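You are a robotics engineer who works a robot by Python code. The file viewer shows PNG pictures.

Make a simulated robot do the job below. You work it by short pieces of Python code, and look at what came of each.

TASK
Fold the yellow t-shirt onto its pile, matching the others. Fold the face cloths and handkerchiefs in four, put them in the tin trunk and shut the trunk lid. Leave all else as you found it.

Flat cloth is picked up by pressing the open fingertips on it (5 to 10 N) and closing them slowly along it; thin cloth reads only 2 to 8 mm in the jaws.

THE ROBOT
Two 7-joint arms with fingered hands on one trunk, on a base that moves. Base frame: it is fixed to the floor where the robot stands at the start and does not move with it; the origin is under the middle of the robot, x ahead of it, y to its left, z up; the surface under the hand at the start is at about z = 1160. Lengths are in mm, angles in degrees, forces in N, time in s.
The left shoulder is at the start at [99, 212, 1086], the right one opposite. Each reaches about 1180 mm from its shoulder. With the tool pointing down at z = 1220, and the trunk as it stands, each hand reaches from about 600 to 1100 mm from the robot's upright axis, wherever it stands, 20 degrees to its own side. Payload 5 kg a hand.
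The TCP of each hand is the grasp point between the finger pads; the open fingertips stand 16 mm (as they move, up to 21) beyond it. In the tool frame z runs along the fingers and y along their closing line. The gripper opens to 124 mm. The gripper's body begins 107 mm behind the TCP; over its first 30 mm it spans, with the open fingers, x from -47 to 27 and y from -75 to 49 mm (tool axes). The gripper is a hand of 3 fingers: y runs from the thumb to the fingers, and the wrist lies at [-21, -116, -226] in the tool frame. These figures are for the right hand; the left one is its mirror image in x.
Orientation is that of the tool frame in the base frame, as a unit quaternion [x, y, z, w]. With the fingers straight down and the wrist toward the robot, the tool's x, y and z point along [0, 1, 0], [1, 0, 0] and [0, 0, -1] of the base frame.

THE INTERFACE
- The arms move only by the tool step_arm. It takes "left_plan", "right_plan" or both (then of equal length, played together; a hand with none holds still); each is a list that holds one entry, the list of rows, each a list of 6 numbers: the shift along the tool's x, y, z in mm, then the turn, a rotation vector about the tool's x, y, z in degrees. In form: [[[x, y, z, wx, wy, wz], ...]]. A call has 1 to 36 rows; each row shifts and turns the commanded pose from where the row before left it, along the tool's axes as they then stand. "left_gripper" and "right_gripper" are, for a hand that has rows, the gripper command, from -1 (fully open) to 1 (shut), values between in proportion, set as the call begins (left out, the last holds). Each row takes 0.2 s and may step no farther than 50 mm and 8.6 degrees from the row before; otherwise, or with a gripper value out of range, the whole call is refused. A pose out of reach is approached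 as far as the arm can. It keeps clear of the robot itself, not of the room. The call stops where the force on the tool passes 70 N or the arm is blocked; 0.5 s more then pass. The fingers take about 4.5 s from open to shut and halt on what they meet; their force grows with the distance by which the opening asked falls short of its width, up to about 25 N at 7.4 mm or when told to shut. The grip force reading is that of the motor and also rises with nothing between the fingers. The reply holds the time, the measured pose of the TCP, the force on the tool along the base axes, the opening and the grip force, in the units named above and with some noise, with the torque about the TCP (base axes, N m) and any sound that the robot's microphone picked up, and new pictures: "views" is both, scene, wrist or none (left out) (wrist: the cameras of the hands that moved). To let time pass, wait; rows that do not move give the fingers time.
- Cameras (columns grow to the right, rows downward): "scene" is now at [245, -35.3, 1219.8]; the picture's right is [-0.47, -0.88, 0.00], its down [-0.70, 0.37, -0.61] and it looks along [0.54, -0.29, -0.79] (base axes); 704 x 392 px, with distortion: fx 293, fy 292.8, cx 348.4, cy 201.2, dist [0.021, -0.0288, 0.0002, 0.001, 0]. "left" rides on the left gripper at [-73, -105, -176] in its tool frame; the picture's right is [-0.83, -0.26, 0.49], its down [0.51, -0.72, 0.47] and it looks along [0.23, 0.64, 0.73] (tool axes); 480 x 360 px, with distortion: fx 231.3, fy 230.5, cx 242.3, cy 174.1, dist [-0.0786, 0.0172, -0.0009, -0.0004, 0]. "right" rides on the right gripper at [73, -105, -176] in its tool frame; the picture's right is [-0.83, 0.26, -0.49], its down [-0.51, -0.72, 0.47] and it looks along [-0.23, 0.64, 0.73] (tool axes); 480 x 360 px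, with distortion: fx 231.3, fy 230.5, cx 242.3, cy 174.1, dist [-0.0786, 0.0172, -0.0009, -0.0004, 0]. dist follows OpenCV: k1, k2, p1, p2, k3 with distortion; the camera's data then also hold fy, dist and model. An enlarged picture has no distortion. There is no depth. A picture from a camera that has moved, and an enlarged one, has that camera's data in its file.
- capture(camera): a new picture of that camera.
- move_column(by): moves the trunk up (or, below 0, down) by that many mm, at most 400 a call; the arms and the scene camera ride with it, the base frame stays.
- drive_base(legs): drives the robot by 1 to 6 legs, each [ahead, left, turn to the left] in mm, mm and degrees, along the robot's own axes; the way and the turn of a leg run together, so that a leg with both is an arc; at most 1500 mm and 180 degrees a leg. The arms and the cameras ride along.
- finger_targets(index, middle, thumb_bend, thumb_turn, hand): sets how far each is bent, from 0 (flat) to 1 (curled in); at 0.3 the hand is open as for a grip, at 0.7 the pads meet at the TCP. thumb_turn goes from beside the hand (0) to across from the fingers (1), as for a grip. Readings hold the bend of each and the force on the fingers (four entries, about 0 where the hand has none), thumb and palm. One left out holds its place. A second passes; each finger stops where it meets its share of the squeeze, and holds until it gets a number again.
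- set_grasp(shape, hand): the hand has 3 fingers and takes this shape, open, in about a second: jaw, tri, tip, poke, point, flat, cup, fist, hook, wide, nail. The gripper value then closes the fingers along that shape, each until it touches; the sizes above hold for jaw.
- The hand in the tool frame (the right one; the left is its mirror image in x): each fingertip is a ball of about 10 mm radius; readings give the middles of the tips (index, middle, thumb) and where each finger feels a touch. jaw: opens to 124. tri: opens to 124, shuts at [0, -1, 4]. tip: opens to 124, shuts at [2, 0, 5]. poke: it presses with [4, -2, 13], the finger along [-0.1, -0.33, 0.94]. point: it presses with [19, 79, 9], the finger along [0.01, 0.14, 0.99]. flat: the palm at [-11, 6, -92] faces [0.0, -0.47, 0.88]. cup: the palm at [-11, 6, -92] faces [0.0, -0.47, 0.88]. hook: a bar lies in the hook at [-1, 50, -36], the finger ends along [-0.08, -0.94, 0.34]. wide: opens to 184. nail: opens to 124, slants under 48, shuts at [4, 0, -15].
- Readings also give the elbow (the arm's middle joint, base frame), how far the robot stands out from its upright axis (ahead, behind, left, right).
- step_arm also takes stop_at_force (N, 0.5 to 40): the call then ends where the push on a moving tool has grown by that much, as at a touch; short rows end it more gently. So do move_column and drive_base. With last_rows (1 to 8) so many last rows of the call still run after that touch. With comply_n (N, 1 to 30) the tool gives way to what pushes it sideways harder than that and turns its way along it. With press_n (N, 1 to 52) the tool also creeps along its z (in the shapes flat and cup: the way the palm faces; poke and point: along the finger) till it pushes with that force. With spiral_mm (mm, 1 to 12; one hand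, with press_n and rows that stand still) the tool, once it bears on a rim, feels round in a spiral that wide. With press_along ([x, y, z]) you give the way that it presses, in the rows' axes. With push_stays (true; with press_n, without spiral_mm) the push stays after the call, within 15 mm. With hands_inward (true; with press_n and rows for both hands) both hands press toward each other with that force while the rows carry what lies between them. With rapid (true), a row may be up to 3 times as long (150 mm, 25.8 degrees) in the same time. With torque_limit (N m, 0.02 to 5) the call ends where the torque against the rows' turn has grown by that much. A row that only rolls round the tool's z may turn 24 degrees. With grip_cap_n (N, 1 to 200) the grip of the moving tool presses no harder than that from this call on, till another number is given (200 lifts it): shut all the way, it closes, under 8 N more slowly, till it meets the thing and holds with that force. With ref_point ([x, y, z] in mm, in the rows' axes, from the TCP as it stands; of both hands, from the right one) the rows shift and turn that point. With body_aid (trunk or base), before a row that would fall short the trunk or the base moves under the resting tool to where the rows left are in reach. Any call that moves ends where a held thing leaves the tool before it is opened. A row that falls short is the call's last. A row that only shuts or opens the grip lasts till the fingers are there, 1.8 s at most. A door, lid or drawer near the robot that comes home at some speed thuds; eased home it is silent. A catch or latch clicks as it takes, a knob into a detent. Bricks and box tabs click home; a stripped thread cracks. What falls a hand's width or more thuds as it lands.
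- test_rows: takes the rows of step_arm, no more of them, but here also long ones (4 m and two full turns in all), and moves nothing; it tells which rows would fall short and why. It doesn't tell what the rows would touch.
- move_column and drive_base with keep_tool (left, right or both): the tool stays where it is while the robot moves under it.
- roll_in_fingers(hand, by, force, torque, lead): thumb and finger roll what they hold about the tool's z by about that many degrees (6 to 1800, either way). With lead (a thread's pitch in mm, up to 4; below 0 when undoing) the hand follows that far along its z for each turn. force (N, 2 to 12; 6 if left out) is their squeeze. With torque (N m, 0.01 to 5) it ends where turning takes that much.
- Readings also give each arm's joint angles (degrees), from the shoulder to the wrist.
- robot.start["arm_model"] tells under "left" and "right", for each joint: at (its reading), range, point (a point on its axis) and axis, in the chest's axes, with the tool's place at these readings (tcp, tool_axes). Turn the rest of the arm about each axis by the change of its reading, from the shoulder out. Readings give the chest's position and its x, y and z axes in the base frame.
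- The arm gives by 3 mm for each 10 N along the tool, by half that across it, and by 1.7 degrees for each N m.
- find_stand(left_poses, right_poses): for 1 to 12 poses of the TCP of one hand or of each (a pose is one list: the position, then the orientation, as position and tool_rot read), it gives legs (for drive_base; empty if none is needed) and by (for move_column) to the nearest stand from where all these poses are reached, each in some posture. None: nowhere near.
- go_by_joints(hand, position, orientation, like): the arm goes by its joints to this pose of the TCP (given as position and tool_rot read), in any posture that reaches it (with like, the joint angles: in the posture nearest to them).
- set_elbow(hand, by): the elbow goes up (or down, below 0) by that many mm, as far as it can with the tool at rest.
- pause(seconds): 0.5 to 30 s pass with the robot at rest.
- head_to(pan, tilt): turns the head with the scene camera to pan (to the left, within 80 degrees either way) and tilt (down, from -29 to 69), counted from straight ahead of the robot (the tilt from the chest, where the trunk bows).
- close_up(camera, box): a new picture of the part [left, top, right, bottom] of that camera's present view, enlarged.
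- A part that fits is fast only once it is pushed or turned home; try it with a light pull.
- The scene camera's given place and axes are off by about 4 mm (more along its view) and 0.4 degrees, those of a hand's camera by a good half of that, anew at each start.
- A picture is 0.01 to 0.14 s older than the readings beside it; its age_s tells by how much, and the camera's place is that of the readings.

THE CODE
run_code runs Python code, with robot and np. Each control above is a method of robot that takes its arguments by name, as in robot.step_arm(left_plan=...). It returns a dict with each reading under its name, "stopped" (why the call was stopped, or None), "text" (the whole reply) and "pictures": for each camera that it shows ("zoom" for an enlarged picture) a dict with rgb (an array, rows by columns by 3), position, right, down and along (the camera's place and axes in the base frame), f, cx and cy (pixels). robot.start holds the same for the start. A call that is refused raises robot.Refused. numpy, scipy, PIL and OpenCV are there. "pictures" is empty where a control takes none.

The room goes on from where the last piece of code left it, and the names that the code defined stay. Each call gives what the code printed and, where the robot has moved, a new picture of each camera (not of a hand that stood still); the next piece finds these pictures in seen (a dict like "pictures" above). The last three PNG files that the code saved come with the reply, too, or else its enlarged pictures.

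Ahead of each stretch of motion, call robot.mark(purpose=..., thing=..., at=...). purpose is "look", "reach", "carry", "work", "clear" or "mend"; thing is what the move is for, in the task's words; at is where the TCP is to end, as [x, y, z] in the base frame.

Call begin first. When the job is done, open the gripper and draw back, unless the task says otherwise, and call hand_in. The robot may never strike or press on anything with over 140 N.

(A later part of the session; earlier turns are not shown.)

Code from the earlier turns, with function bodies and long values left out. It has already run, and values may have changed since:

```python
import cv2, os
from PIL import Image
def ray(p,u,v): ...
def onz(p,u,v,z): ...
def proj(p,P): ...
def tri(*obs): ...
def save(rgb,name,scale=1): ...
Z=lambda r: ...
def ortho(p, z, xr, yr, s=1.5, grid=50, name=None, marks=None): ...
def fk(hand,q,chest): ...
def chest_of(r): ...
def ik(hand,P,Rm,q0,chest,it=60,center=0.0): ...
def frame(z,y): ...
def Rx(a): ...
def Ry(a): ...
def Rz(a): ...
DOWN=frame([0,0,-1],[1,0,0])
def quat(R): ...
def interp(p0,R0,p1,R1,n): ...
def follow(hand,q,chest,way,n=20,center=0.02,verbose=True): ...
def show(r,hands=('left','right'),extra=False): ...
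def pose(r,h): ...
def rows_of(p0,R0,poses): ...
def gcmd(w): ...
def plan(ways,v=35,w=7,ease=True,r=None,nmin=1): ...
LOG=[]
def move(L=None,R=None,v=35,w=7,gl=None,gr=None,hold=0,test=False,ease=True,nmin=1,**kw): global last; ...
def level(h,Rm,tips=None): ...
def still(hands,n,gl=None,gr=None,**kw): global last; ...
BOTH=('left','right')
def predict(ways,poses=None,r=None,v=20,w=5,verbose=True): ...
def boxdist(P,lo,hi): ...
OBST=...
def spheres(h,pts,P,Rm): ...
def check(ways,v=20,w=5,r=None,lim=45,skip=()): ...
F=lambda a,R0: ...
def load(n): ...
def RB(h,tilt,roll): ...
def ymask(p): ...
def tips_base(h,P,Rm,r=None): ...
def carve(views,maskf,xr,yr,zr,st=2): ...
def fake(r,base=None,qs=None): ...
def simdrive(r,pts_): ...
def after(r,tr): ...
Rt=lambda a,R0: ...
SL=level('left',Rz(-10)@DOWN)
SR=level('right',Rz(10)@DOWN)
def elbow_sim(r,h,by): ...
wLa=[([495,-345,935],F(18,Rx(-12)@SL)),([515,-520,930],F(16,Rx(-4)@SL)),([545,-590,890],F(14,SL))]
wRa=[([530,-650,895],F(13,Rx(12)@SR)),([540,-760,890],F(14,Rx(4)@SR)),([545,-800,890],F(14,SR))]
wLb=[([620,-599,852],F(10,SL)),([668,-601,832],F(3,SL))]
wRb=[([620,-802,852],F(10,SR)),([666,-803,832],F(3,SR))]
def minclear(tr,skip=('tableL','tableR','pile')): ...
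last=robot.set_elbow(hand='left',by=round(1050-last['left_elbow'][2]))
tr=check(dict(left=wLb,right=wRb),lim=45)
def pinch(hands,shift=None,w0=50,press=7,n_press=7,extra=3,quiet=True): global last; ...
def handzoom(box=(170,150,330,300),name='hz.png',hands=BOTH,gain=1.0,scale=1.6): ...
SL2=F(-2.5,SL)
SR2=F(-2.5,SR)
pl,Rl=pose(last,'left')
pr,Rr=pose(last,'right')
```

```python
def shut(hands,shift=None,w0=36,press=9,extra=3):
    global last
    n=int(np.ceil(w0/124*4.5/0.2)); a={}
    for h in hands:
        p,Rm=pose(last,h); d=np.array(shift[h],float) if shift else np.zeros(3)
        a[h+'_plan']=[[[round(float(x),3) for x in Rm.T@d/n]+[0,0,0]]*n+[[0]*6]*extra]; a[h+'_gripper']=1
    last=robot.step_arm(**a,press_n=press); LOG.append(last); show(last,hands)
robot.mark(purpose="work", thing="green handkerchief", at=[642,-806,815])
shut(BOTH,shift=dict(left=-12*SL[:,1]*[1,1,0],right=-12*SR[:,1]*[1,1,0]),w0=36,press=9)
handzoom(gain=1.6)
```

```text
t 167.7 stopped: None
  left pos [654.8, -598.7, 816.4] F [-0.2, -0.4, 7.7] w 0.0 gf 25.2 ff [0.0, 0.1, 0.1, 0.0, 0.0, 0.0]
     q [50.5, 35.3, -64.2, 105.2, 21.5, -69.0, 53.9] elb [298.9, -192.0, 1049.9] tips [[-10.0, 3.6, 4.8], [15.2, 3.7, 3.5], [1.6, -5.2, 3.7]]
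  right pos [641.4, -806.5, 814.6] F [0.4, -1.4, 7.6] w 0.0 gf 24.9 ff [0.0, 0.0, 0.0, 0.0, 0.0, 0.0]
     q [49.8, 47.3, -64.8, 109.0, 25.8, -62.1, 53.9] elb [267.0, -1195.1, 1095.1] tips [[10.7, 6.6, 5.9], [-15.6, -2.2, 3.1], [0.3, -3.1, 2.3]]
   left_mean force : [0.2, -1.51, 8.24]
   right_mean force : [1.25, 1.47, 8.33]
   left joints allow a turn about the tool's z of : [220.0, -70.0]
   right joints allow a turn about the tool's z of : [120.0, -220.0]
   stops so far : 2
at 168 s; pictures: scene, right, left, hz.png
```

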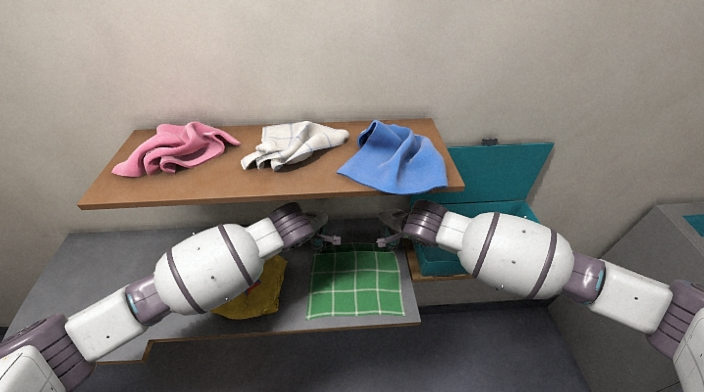

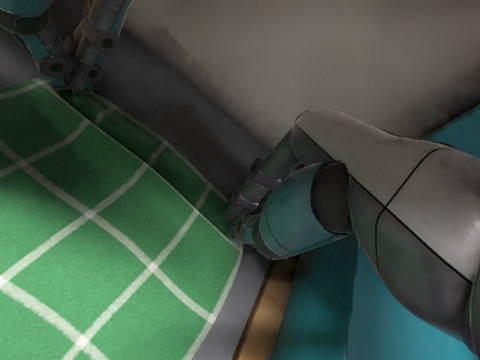

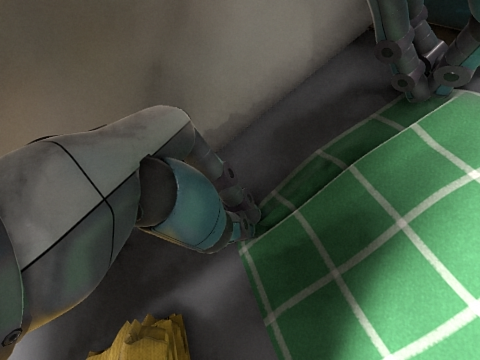

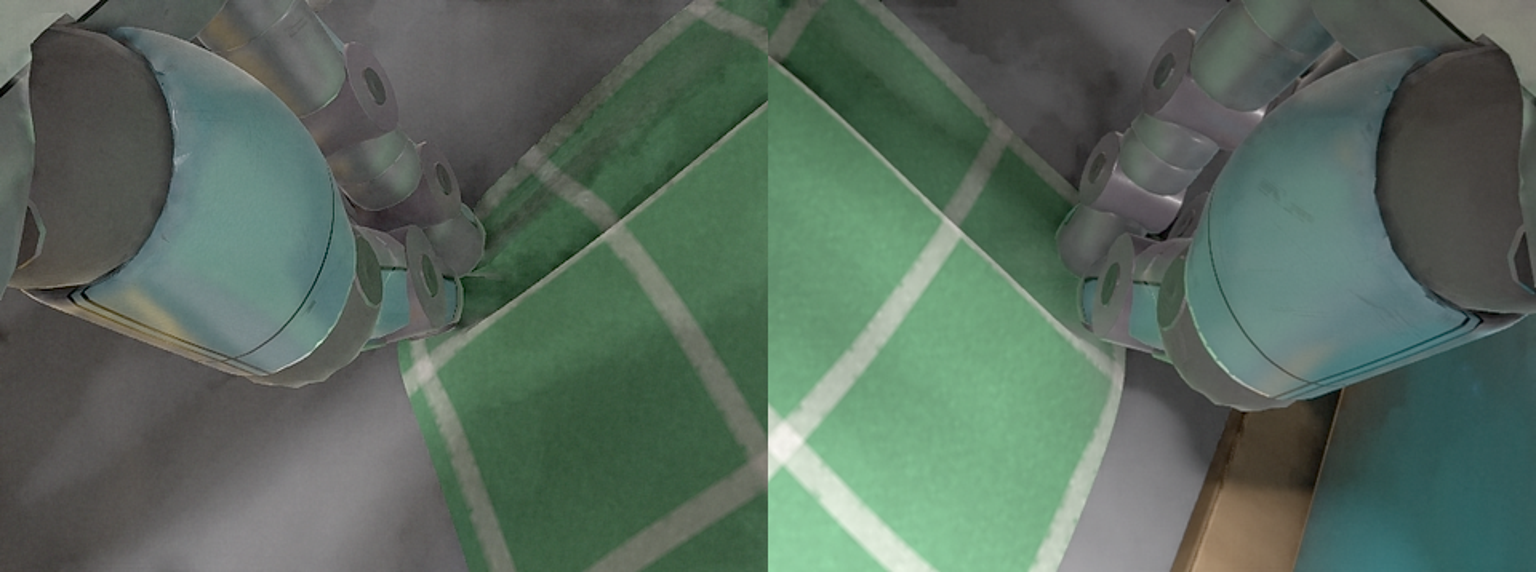

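```python
def cop(r,h):
    P,Rm=pose(r,h); Fv=Rm.T@np.array(r[h+'_wrist_force']); M=Rm.T@np.array(r[h+'_moment'])*1000
    # contact at z=15 in tool frame
    y=(M[0]+15*Fv[1])/Fv[2]; x=(15*Fv[0]-M[1])/Fv[2]
    return round(x,1),round(y,1),round(-Fv[2],1)
for r in LOG:
    for h in BOTH:
        if np.linalg.norm(r[h+'_wrist_force'])>3:
            P,Rm=pose(r,h); print(r['time'],h,'cop x,y,F',cop(r,h),'M',r[h+'_moment'],'tiltY %.2f tiltX %.2f'%(np.degrees(np.arcsin(Rm[2,1])),np.degrees(np.arcsin(Rm[2,0]))),'z',P[2],'w',r[h+'_grip_width'],'tipz',[t[2] for t in r[h+'_fingertips']])
print([ (r['time'],r['left_moment'],r['right_moment']) for r in LOG[-8:]])
Za=Z(robot.close_up(camera='left',box=[370,40,480,130])); Zb=Z(robot.close_up(camera='right',box=[20,30,130,120]))
save(np.clip(255*(np.hstack([Zb['rgb'],Za['rgb']])/255.)**(1/1.8),0,255),'hz.png',1.6)
```

```text
26.0 left cop x,y,F (np.float64(2.9), np.float64(-26.9), np.float64(6.7)) M [0.17, -0.01, 0.06] tiltY 1.85 tiltX 12.51 z 819.4 w 49.9 tipz [5.4, 4.2, 2.9]
26.0 right cop x,y,F (np.float64(1.6), np.float64(-30.0), np.float64(7.1)) M [-0.21, 0.01, 0.01] tiltY 0.69 tiltX -0.34 z 816.4 w 49.9 tipz [4.8, 5.2, 4.1]
30.6 left cop x,y,F (np.float64(-7.7), np.float64(12.9), np.float64(6.5)) M [-0.07, 0.06, 0.0] tiltY 2.18 tiltX 12.28 z 820.2 w 0.0 tipz [6.5, 5.4, 5.6]
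30.6 right cop x,y,F (np.float64(-6.0), np.float64(-6.8), np.float64(7.2)) M [-0.05, -0.04, 0.0] tiltY 1.03 tiltX -0.46 z 817.4 w 0.0 tipz [4.9, 4.2, 5.3]
56.5 left cop x,y,F (np.float64(2.6), np.float64(-33.7), np.float64(8.1)) M [0.26, -0.01, 0.08] tiltY 2.03 tiltX 12.29 z 820.2 w 45.0 tipz [4.3, 5.2, 4.4]
56.5 right cop x,y,F (np.float64(3.7), np.float64(-25.1), np.float64(5.5)) M [-0.14, 0.01, 0.02] tiltY 0.69 tiltX -0.23 z 816.6 w 46.8 tipz [5.2, 4.1, 2.9]
59.4 left cop x,y,F (np.float64(-0.8), np.float64(1.6), np.float64(5.8)) M [-0.03, -0.01, 0.02] tiltY 2.47 tiltX 12.29 z 820.3 w 0.0 tipz [5.8, 3.8, 4.8]
59.4 right cop x,y,F (np.float64(-4.7), np.float64(-4.4), np.float64(6.2)) M [-0.05, -0.04, -0.01] tiltY 0.80 tiltX -0.23 z 816.4 w 0.0 tipz [3.6, 4.6, 4.1]
76.3 left cop x,y,F (np.float64(3.9), np.float64(4.0), np.float64(7.6)) M [0.02, -0.04, -0.01] tiltY 1.46 tiltX -5.50 z 821.2 w 58.0 tipz [5.1, 4.7, 3.9]
76.3 right cop x,y,F (np.float64(-3.2), np.float64(-8.3), np.float64(7.3)) M [-0.03, 0.04, 0.06] tiltY 1.70 tiltX 5.37 z 817.7 w 58.2 tipz [5.4, 4.0, 5.0]
81.7 left cop x,y,F (np.float64(3.5), np.float64(-4.1), np.float64(8.9)) M [0.0, 0.0, -0.06] tiltY 1.33 tiltX -5.69 z 820.7 w 0.0 tipz [4.7, 3.9, 3.7]
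81.7 right cop x,y,F (np.float64(7.9), np.float64(-1.2), np.float64(7.6)) M [0.1, 0.02, 0.04] tiltY 1.82 tiltX 5.60 z 817.2 w 0.0 tipz [5.7, 3.3, 4.4]
156.9 left cop x,y,F (np.float64(-5.0), np.float64(-28.8), np.float64(7.4)) M [0.01, 0.21, -0.03] tiltY 0.88 tiltX 0.16 z 817.3 w 30.4 tipz [4.6, 4.4, 3.4]
156.9 right cop x,y,F (np.float64(3.7), np.float64(-30.6), np.float64(5.9)) M [0.0, 0.17, -0.01] tiltY 0.75 tiltX 0.18 z 815.2 w 29.1 tipz [4.9, 5.4, 4.8]
159.2 left cop x,y,F (np.float64(-12.4), np.float64(-7.0), np.float64(4.4)) M [-0.03, 0.06, -0.04] tiltY 0.97 tiltX 0.08 z 816.8 w 0.0 tipz [5.4, 3.9, 3.2]
165.3 left cop x,y,F (np.float64(-8.1), np.float64(34.5), np.float64(9.4)) M [-0.12, -0.32, 0.02] tiltY -0.62 tiltX -0.38 z 817.2 w 34.8 tipz [5.3, 5.9, 3.6]
165.3 right cop x,y,F (np.float64(4.3), np.float64(26.3), np.float64(9.1)) M [0.07, -0.22, -0.02] tiltY -0.94 tiltX 0.41 z 814.9 w 35.6 tipz [5.1, 4.8, 4.8]
167.7 left cop x,y,F (np.float64(-5.0), np.float64(4.2), np.float64(7.7)) M [-0.05, -0.02, 0.0] tiltY -1.18 tiltX -0.51 z 816.4 w 0.0 tipz [4.8, 3.5, 3.7]
167.7 right cop x,y,F (np.float64(15.8), np.float64(9.0), np.float64(7.6)) M [0.11, -0.05, 0.01] tiltY -1.19 tiltX 0.35 z 814.6 w 0.0 tipz [5.9, 3.1, 2.3]
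[(148.9, [-0.06, 0.01, -0.05], [0.04, -0.01, 0.04]), (153.7, [-0.04, -0.02, -0.04], [0.1, 0.03, 0.07]), (155.2, [-0.01, 0.0, -0.02], [0.07, -0.1, 0.01]), (156.9, [0.01, 0.21, -0.03], [0.0, 0.17, -0.01]), (159.2, [-0.03, 0.06, -0.04], [0.08, 0.04, 0.03]), (163.4, [-0.02, -0.01, -0.02], [0.04, -0.01, 0.01]), (165.3, [-0.12, -0.32, 0.02], [0.07, -0.22, -0.02]), (167.7, [-0.05, -0.02, 0.0], [0.11, -0.05, 0.01])]
at 168 s; pictures: hz.png
```

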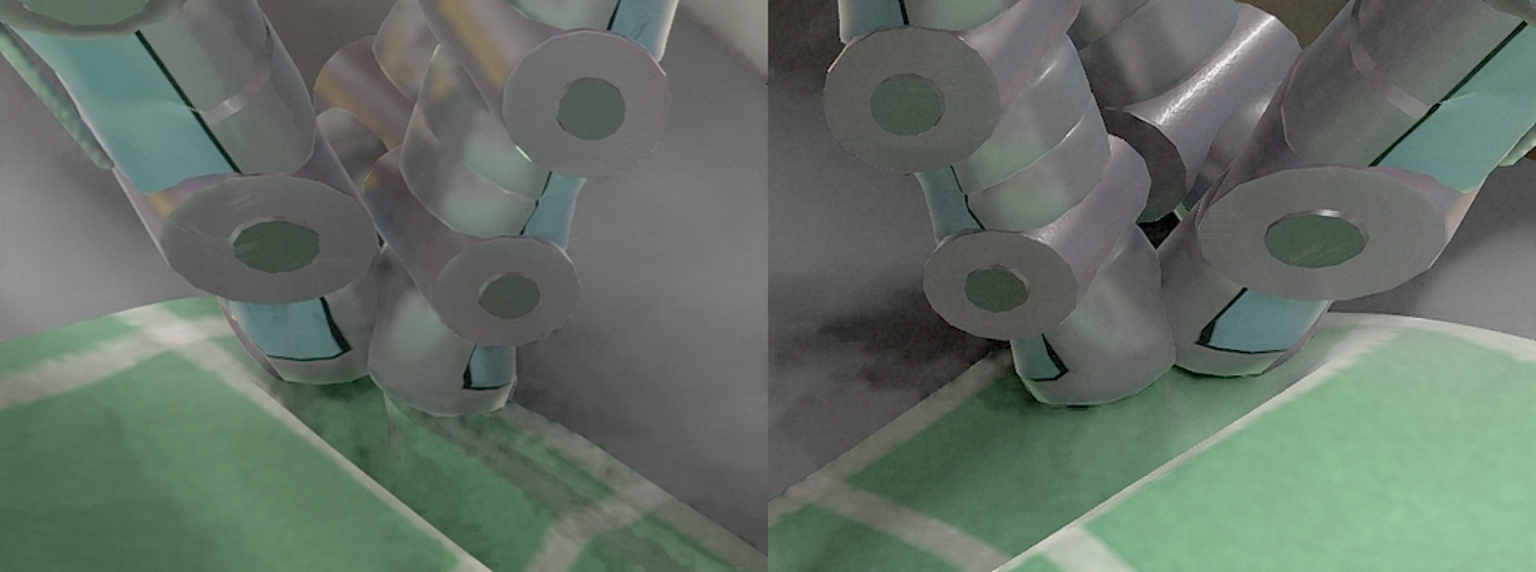

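```python
def cop(r,h):
    P,Rm=pose(r,h); Fv=Rm.T@np.array(r[h+'_wrist_force']); M=Rm.T@np.array(r[h+'_moment'])*1000
    return [round(float(v),1) for v in ((15*Fv[0]-M[1])/Fv[2],(M[0]+15*Fv[1])/Fv[2],-Fv[2])]
def tiltY(r,h): return float(np.degrees(np.arcsin(pose(r,h)[1][2,1])))
def rep(hands=BOTH): print([(h,'cop',cop(last,h),'tilt %.2f'%tiltY(last,h),'z',last[h+'_position'][2],'ff',last[h+'_finger forces'][:5]) for h in hands])
robot.mark(purpose="mend", thing="green handkerchief", at=[653,-804,815])
a={}
for h in BOTH:
    p,Rm=pose(last,h); a[h+'_plan']=[[[0,12/7,0,0,0,0]]*7+[[0,0,0,0,0,0]]]; a[h+'_gripper']=gcmd(36)
last=robot.step_arm(**a,press_n=7); LOG.append(last); rep()
# sign of a turn about tool x that raises the finger side
print('raise fingers by +1 about x ->',np.degrees(np.arcsin((SL@Rx(1))[2,1]))-np.degrees(np.arcsin(SL[2,1])))
def balance(hands,press=10,turn=None):
    global last
    a={h+'_plan':[[[0,0,0,-turn[h]/2,0,0]]*2+[[0]*6]*3] for h in hands}
    last=robot.step_arm(**a,press_n=press); LOG.append(last); rep(hands)
balance(BOTH,turn=dict(left=1.1,right=1.2))
handzoom(gain=1.6)
```

```text
[('left', 'cop', [-3.7, 32.4, 12.2], 'tilt -0.62', 'z', 817.5, 'ff', [2.0, 0.0, 0.0, 0.0, 0.0]), ('right', 'cop', [11.7, 24.8, 8.2], 'tilt -1.10', 'z', 815.2, 'ff', [1.9, 0.2, 0.1, 0.0, 0.1])]
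raise fingers by +1 about x -> -0.9999999999999999
[('left', 'cop', [4.9, 1.2, 9.5], 'tilt 0.20', 'z', 816.8, 'ff', [0.0, 0.0, 0.1, 0.0, 0.1]), ('right', 'cop', [9.6, 1.2, 10.2], 'tilt -0.53', 'z', 814.9, 'ff', [1.4, 0.0, 0.1, 0.0, 0.2])]
at 172 s; pictures: scene, right, left, hz.png
```

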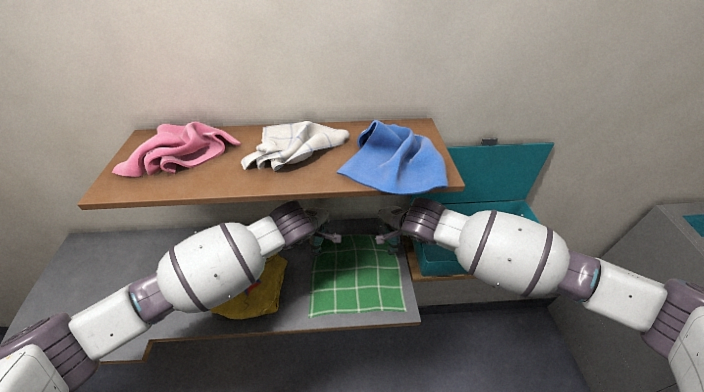

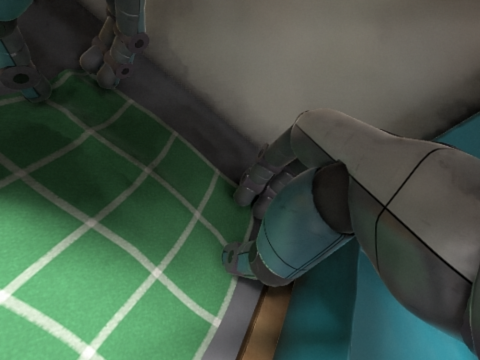

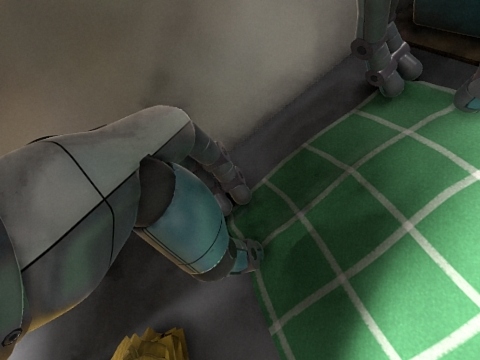

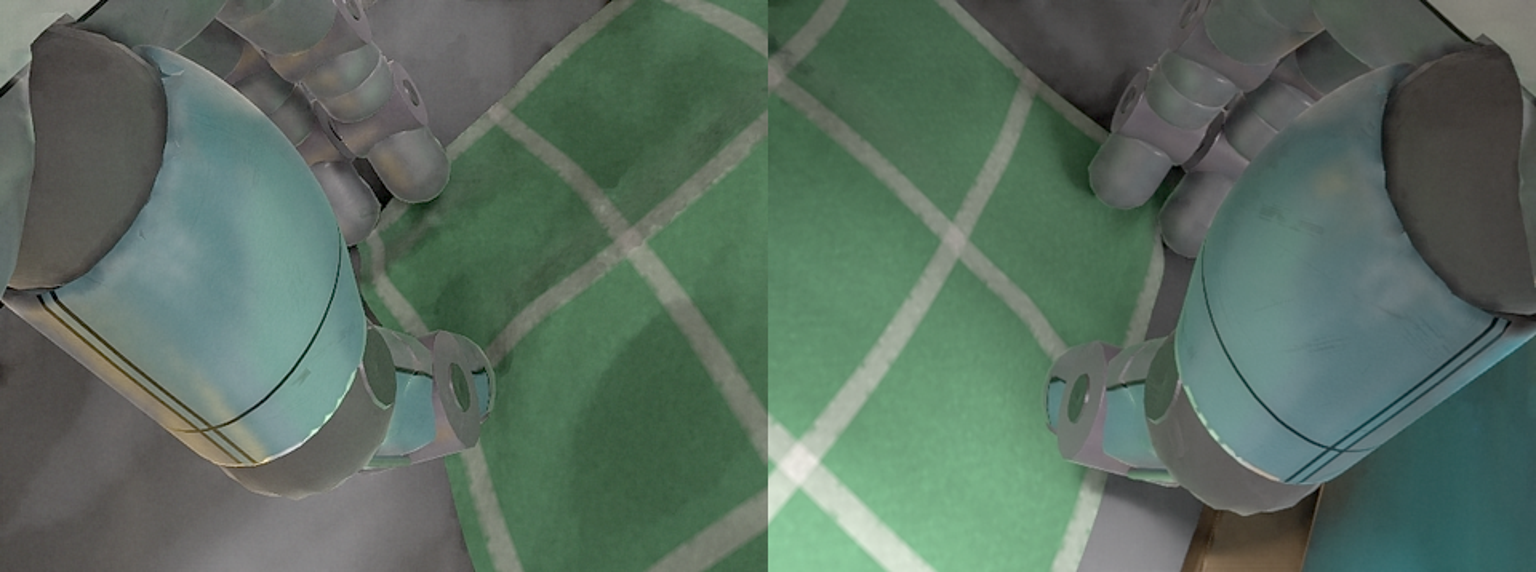

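```python
robot.mark(purpose="work", thing="green handkerchief", at=[653,-804,815])
shut(BOTH,w0=36,press=10); rep()
def crosszoom(name='hz.png',gain=1.7,pad=55):
    ims=[]
    for cam,h in (('right','left'),('left','right')):
        c=robot.capture(camera=cam)['pictures'][cam]; u,v=proj(c,pose(last,h)[0])[0]
        u=float(np.clip(u,pad,480-pad)); v=float(np.clip(v,pad*.8,360-pad*.8))
        ims.append(Z(robot.close_up(camera=cam,box=[int(u-pad),int(v-pad*.8),int(u+pad),int(v+pad*.8)]))['rgb'])
    hm=min(i.shape[0] for i in ims)
    save(np.clip(255*(np.hstack([i[:hm] for i in ims])/255.)**(1/gain),0,255),name,1.6)
crosszoom()
```

```text
t 175.7 stopped: None
  left pos [665.5, -601.2, 816.3] F [0.1, -1.4, 10.0] w 0.0 gf 24.5 ff [0.0, 0.1, 0.0, 0.0, 0.0, 0.0]
     q [50.6, 34.6, -63.9, 103.9, 20.8, -67.8, 53.4] elb [300.8, -196.1, 1049.1] tips [[-6.1, 5.2, 4.7], [14.9, 1.0, 5.2], [1.6, -5.9, 3.0]]
  right pos [652.0, -803.8, 814.5] F [-1.6, 1.3, 9.3] w 0.0 gf 25.3 ff [0.1, 0.0, 0.0, 0.1, 2.0, 0.0]
     q [49.9, 46.4, -64.4, 107.8, 25.2, -61.7, 53.9] elb [270.0, -1189.1, 1092.0] tips [[7.5, 3.2, 5.1], [-14.7, 2.5, 4.8], [-2.1, -11.0, 3.1]]
   left_mean force : [-0.45, -1.31, 9.42]
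   right_mean force : [-1.77, 1.45, 10.04]
   right_touch : [None, None, [2.1, -16.0, 16.2]]
   left joints allow a turn about the tool's z of : [220.0, -90.0]
   right joints allow a turn about the tool's z of : [80.0, -220.0]
   stops so far : 2
[('left', 'cop', [5.5, 0.9, 10.0], 'tilt 0.04', 'z', 816.3, 'ff', [0.0, 0.1, 0.0, 0.0, 0.0]), ('right', 'cop', [3.6, -2.1, 9.3], 'tilt -0.53', 'z', 814.5, 'ff', [0.1, 0.0, 0.0, 0.1, 2.0])]
at 176 s; pictures: scene, right, left, hz.png
```

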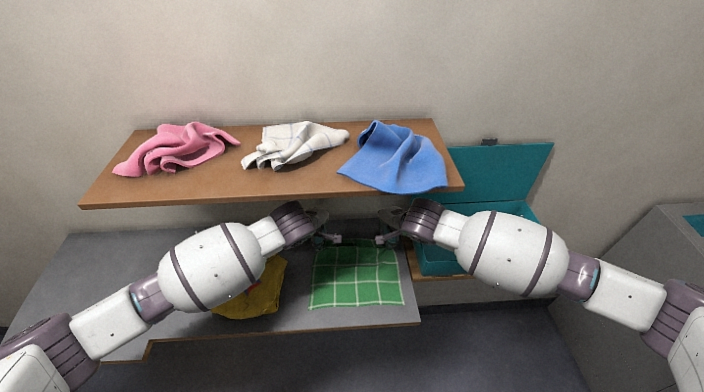

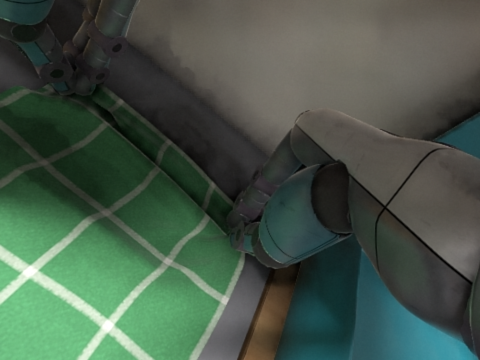

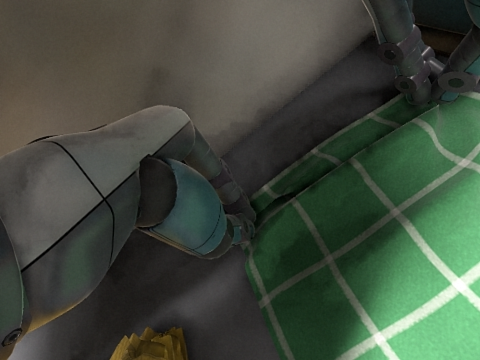

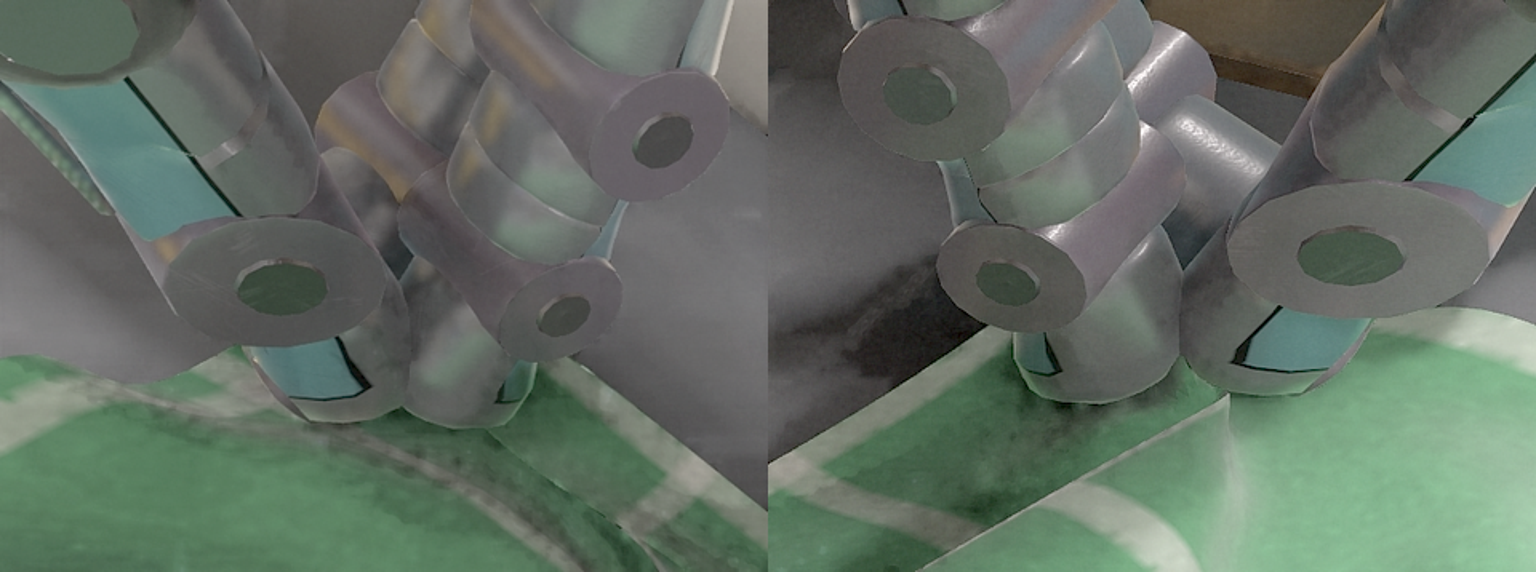

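```python
pl,Rl=pose(last,'left'); pr,Rr=pose(last,'right')
robot.mark(purpose="work", thing="green handkerchief", at=[645,-804,848])
wL=[(pl+[-6,0,32],F(9,Rl))]; wR=[(pr+[-6,0,34],F(9,Rr))]
check(dict(left=wL,right=wR),lim=40)
move(L=wL,R=wR,v=8,w=3); show(last); crosszoom(pad=70)
```

```text
left 3 rows; end q [ 48.  37. -64. 110.  10. -67.  58.] elb [ 282. -181. 1047.] err 0.0 minmargin J4 34 | near: {'shelf': (26, 'wrist', 2)}
right 3 rows; end q [ 47.  49. -63. 114.  14. -61.  59.] elb [  248. -1205.  1094.] err 0.0 minmargin J4 30 | near: {'shelf': (27, 'wrist', 2)}
  arm-arm (46, 'cam', 'cam', 0)
  ! left off by 6.8 mm 0.6 deg
  ! right off by 6.2 mm 0.4 deg
t 178.1 stopped: None
  left pos [659.8, -599.4, 841.8] F [-0.1, 0.4, 0.1] w 0.0 gf 2.8 ff [0.0, 0.1, 0.0, 0.1, 0.0, 0.1]
     q [47.7, 36.6, -63.3, 110.0, 10.5, -66.9, 57.3] elb [279.9, -182.0, 1043.0] tips [[-8.8, 6.2, 4.6], [15.2, 5.4, 5.3], [2.7, -8.2, 2.3]]
  right pos [646.4, -804.9, 842.4] F [-0.4, -0.2, -0.3] w 0.0 gf 25.1 ff [0.1, 0.1, 0.0, 0.0, 0.0, 0.0]
     q [46.3, 48.7, -62.6, 114.1, 13.5, -60.7, 59.0] elb [245.9, -1203.9, 1089.0] tips [[7.5, 3.2, 5.1], [-14.7, 2.5, 4.8], [-2.1, -11.0, 3.1]]
   left joints allow a turn about the tool's z of : [240.0, -100.0]
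   right joints allow a turn about the tool's z of : [80.0, -240.0]
   stops so far : 2
at 178 s; pictures: scene, right, left, hz.png
```

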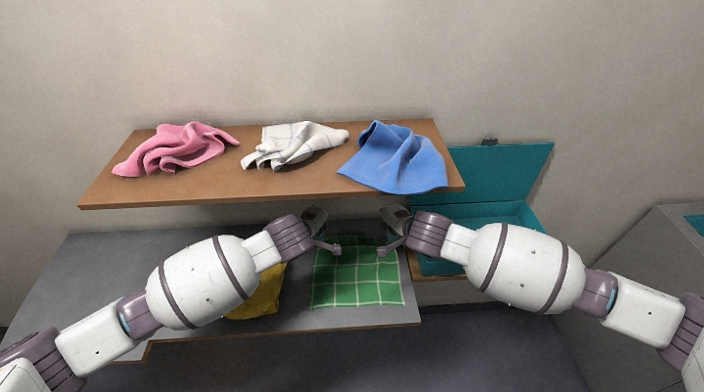

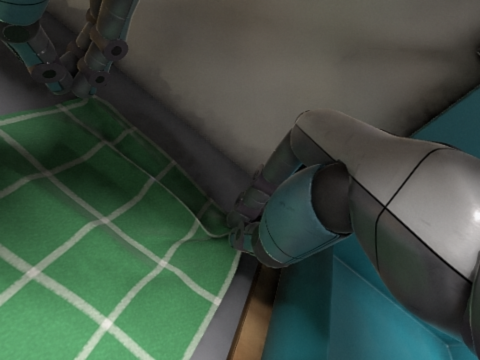

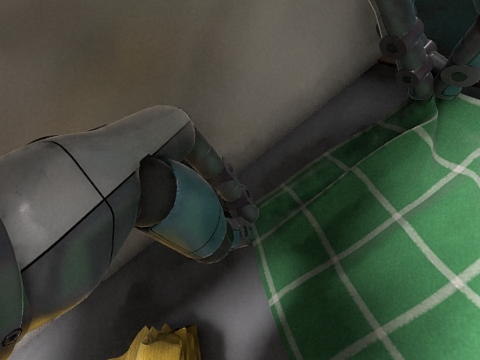

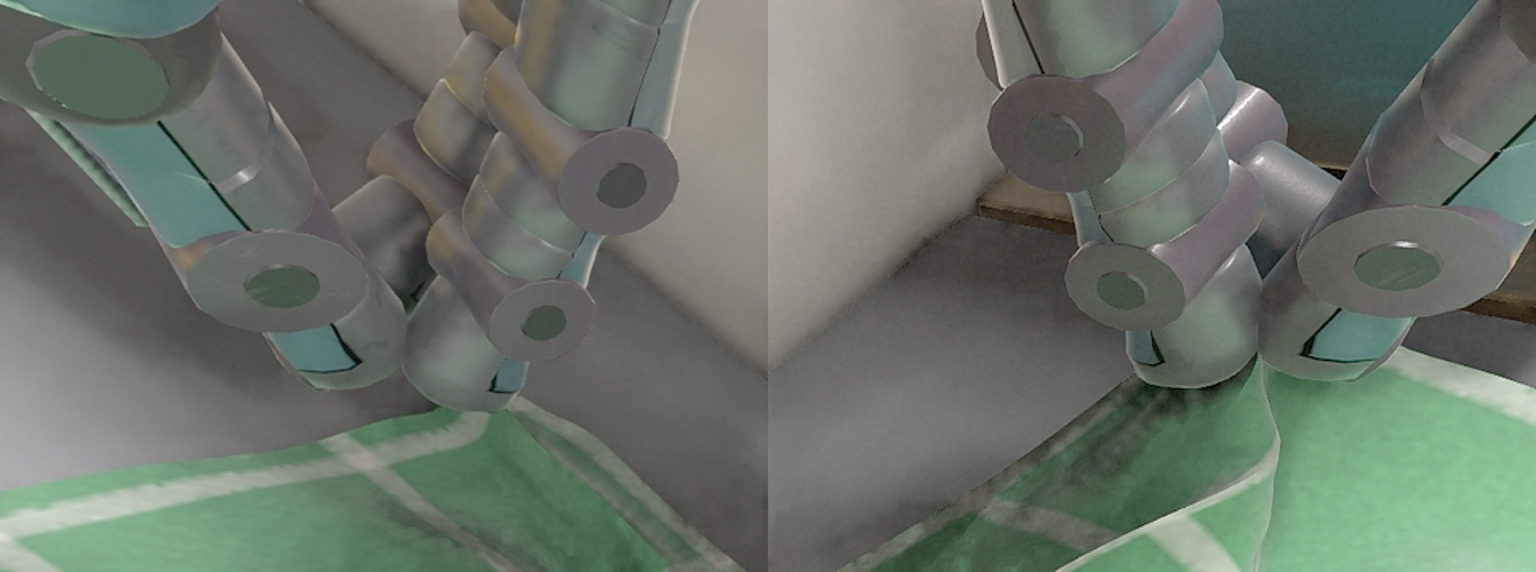

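```python
def bright(name,g=1.6):
    im=np.array(Image.open(name)).astype(float); save(np.clip(255*(im/255)**(1/g),0,255),name)
ortho(seen['left'],802,(540,780),(-880,-540),s=2.6,grid=20,name='o1.png'); bright('o1.png')
ortho(seen['right'],802,(540,780),(-880,-540),s=2.6,grid=20,name='o2.png'); bright('o2.png')
G=Z(robot.close_up(camera='scene',box=[290,215,430,335])); ortho(G,802,(400,780),(-900,-490),s=2.2,grid=20,name='o3.png')
```

```text
at 178 s; pictures: o1.png, o2.png, o3.png
```

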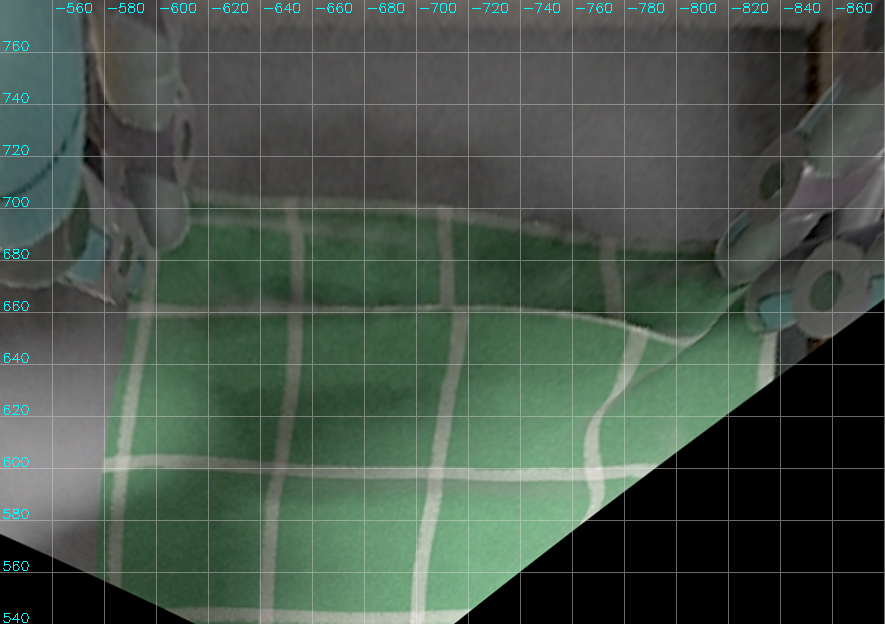

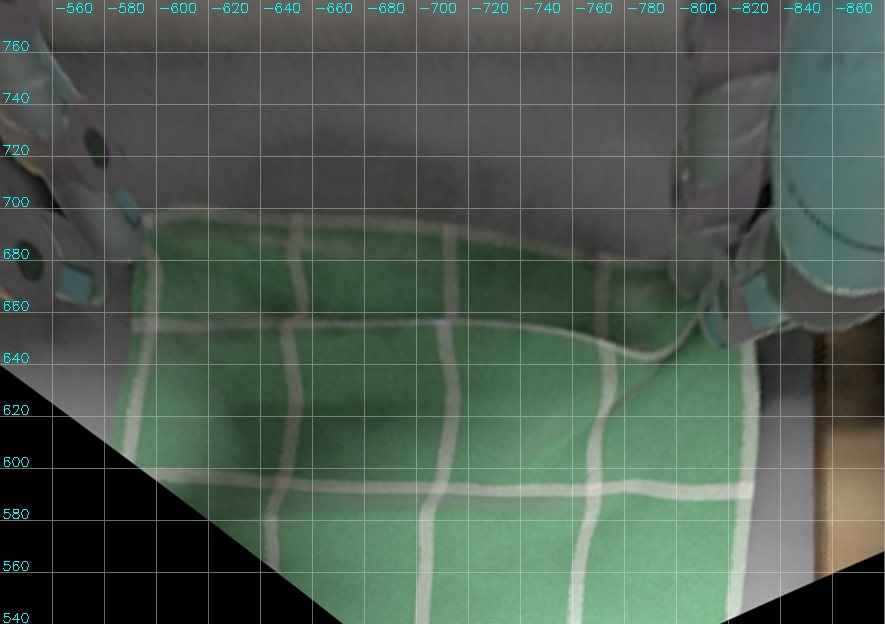

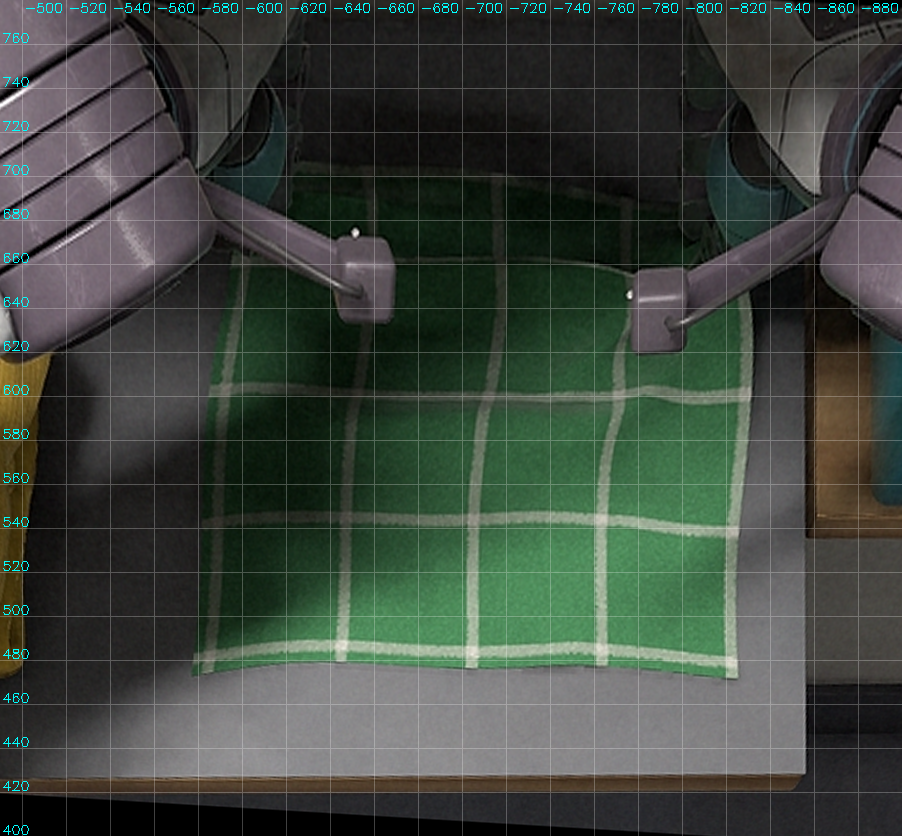

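```python
UL=Rz(-10)@DOWN; UR=Rz(10)@DOWN
robot.mark(purpose="mend", thing="green handkerchief", at=[668,-615,816])
move(L=[([666,-611,836],F(3,UL)),([668,-615,822],F(0.15,UL))],gl=gcmd(42),v=3,w=2,nmin=8)
still(['left'],7,press_n=10); rep(['left']); crosszoom(pad=70)
```

```text
[('left', 'cop', [-8.3, 10.6, 9.2], 'tilt 0.54', 'z', 816.8, 'ff', [0.0, 0.0, 0.0, 0.0, 0.8])]
at 183 s; pictures: scene, left, hz.png
```

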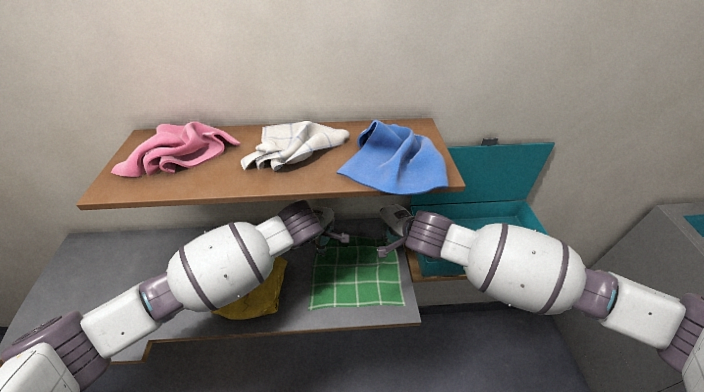

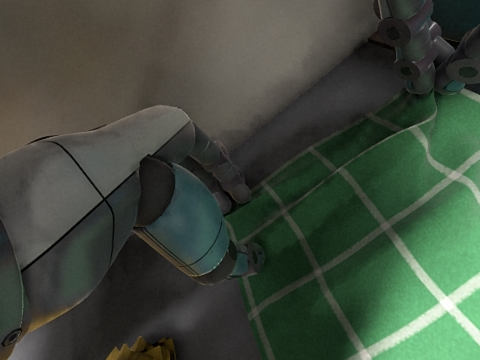

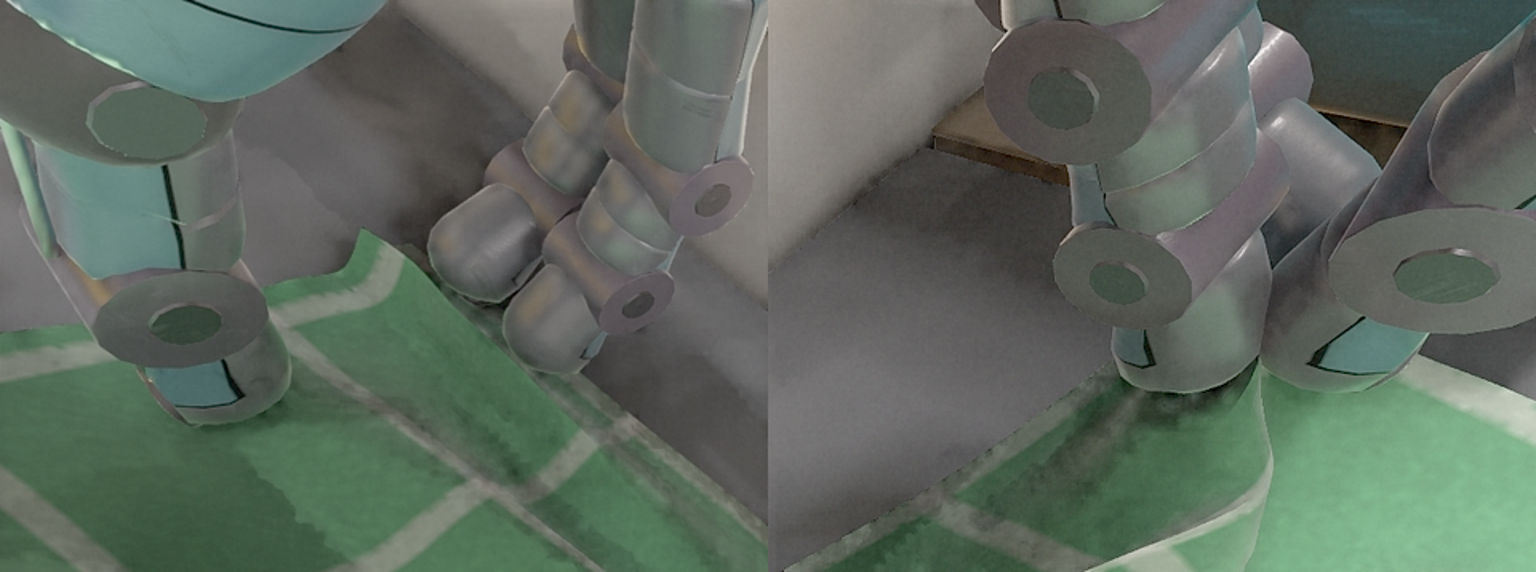

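```python
shut(['left'],w0=42,press=10); rep(['left']); crosszoom(pad=70)
```

```text
t 187.3 stopped: None
  left pos [667.8, -615.5, 816.8] F [-2.2, -0.2, 11.7] w 0.0 gf 24.6 ff [0.1, 0.1, 0.0, 0.0, 7.4, 0.0]
     q [50.8, 32.8, -64.1, 103.5, 19.2, -69.4, 53.8] elb [307.1, -210.0, 1042.0] tips [[-8.6, 1.9, 5.3], [15.4, -0.6, 3.6], [-0.1, -13.4, 4.0]]
   left_mean force : [-2.13, 0.16, 9.67]
   left_touch : [None, None, [-3.9, -17.8, 15.5]]
   right_mean force : [-0.31, 0.01, 0.1]
   left joints allow a turn about the tool's z of : [220.0, -70.0]
   stops so far : 2
[('left', 'cop', [-4.9, -14.6, 11.7], 'tilt 0.22', 'z', 816.8, 'ff', [0.1, 0.1, 0.0, 0.0, 7.4])]
at 187 s; pictures: scene, left, hz.png
```

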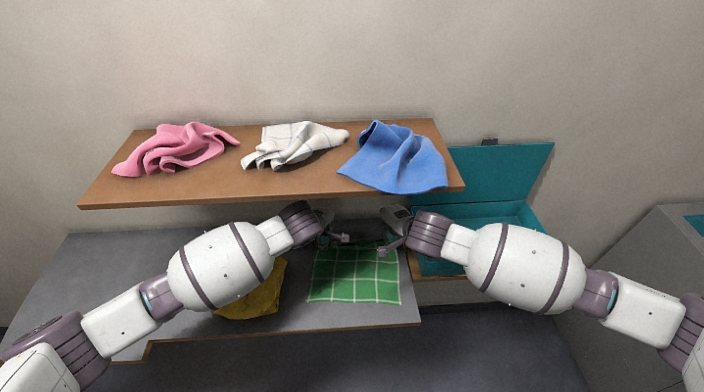

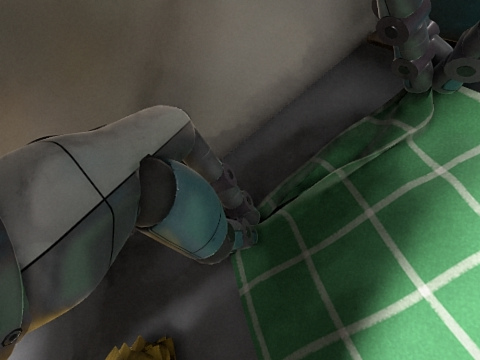

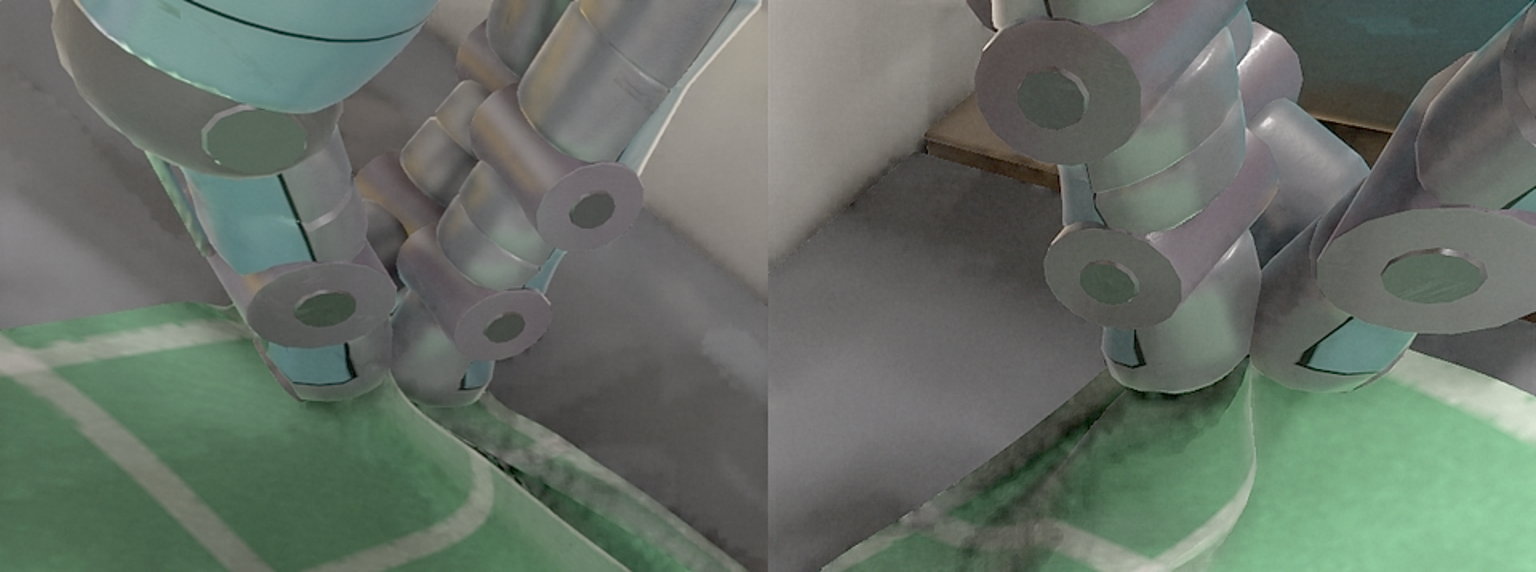

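```python
def gmask(p):
    hsv=cv2.cvtColor(np.ascontiguousarray(p['rgb']).astype(np.uint8),cv2.COLOR_RGB2HSV); return ((hsv[...,0]>45)&(hsv[...,0]<80)&(hsv[...,1]>50)).astype(np.uint8)
G=Z(robot.close_up(camera='scene',box=[290,215,430,335])); raw=ortho(G,802,(400,780),(-900,-490),s=2,grid=0)
m=gmask({'rgb':raw}); rr,cc=np.nonzero(m); X=780-rr/2; Y=-490-cc/2
i=np.argmin(X-Y); j=np.argmin(X+Y); print('near left',X[i],Y[i],'near right',X[j],Y[j])
xl_,xr_=X[i]+76,X[j]-5+54
wL=[([660,-609,858],F(14,UL)),([628,-602,880],F(30,UL)),([xl_+22,-598,868],F(40,UL)),([xl_+4,-598,846],F(44,UL))]
wR=[([640,-805,858],F(16,UR)),([602,-804,880],F(30,UR)),([xr_+24,-803,866],F(40,UR)),([xr_+4,-803,840],F(44,UR))]
check(dict(left=wL,right=wR),lim=40)
robot.mark(purpose="work", thing="green handkerchief", at=[float(xr_),-803,832])
move(L=wL,R=wR,v=12,w=4); show(last)
G=Z(robot.close_up(camera='scene',box=[290,215,430,335])); save(G['rgb'],'s.png',1.6)
```

```text
near left 532.5 -506.5 near right 460.5 -857.0
left 13 rows; end q [ 31.  39. -66. 114. -49. -59.  82.] elb [ 173. -168.  993.] err 0.0 minmargin J4 25 | near: {'shelf': (28, 'wrist', 2), 'pile': (19, 'flange', 12)}
right 13 rows; end q [ 17.  52. -62. 124. -58. -59.  91.] elb [   87. -1226.  1044.] err 0.0 minmargin J4 17 | near: {'shelf': (34, 'wrist', 0)}
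  arm-arm (39, 'cam', 'cam', 1)
  ! left off by 8.8 mm 1.2 deg
  ! right off by 4.7 mm 0.9 deg
t 191.3 stopped: None
  left pos [608.0, -603.9, 841.3] F [-8.8, -15.8, 1.0] w 0.0 gf 25.0 ff [0.0, 0.0, 0.0, 0.0, 0.0, 0.0]
     q [30.1, 38.5, -65.7, 114.1, -49.2, -57.3, 82.5] elb [168.0, -170.1, 990.0] tips [[-8.6, 1.9, 5.3], [14.8, -0.4, 4.0], [-0.1, -13.4, 4.0]]
  right pos [515.1, -798.6, 840.8] F [8.0, 16.2, -0.3] w 0.0 gf 25.0 ff [0.0, 0.0, 0.0, 0.1, 0.0, 0.0]
     q [17.5, 52.1, -62.0, 123.8, -58.4, -58.0, 91.3] elb [88.9, -1224.8, 1044.0] tips [[9.2, 5.3, 5.0], [-15.0, 3.6, 4.1], [-0.7, -6.1, 2.8]]
   left joints allow a turn about the tool's z of : [300.0, -180.0]
   right joints allow a turn about the tool's z of : [140.0, -280.0]
   stops so far : 2
at 192 s; pictures: scene, right, left, s.png
```

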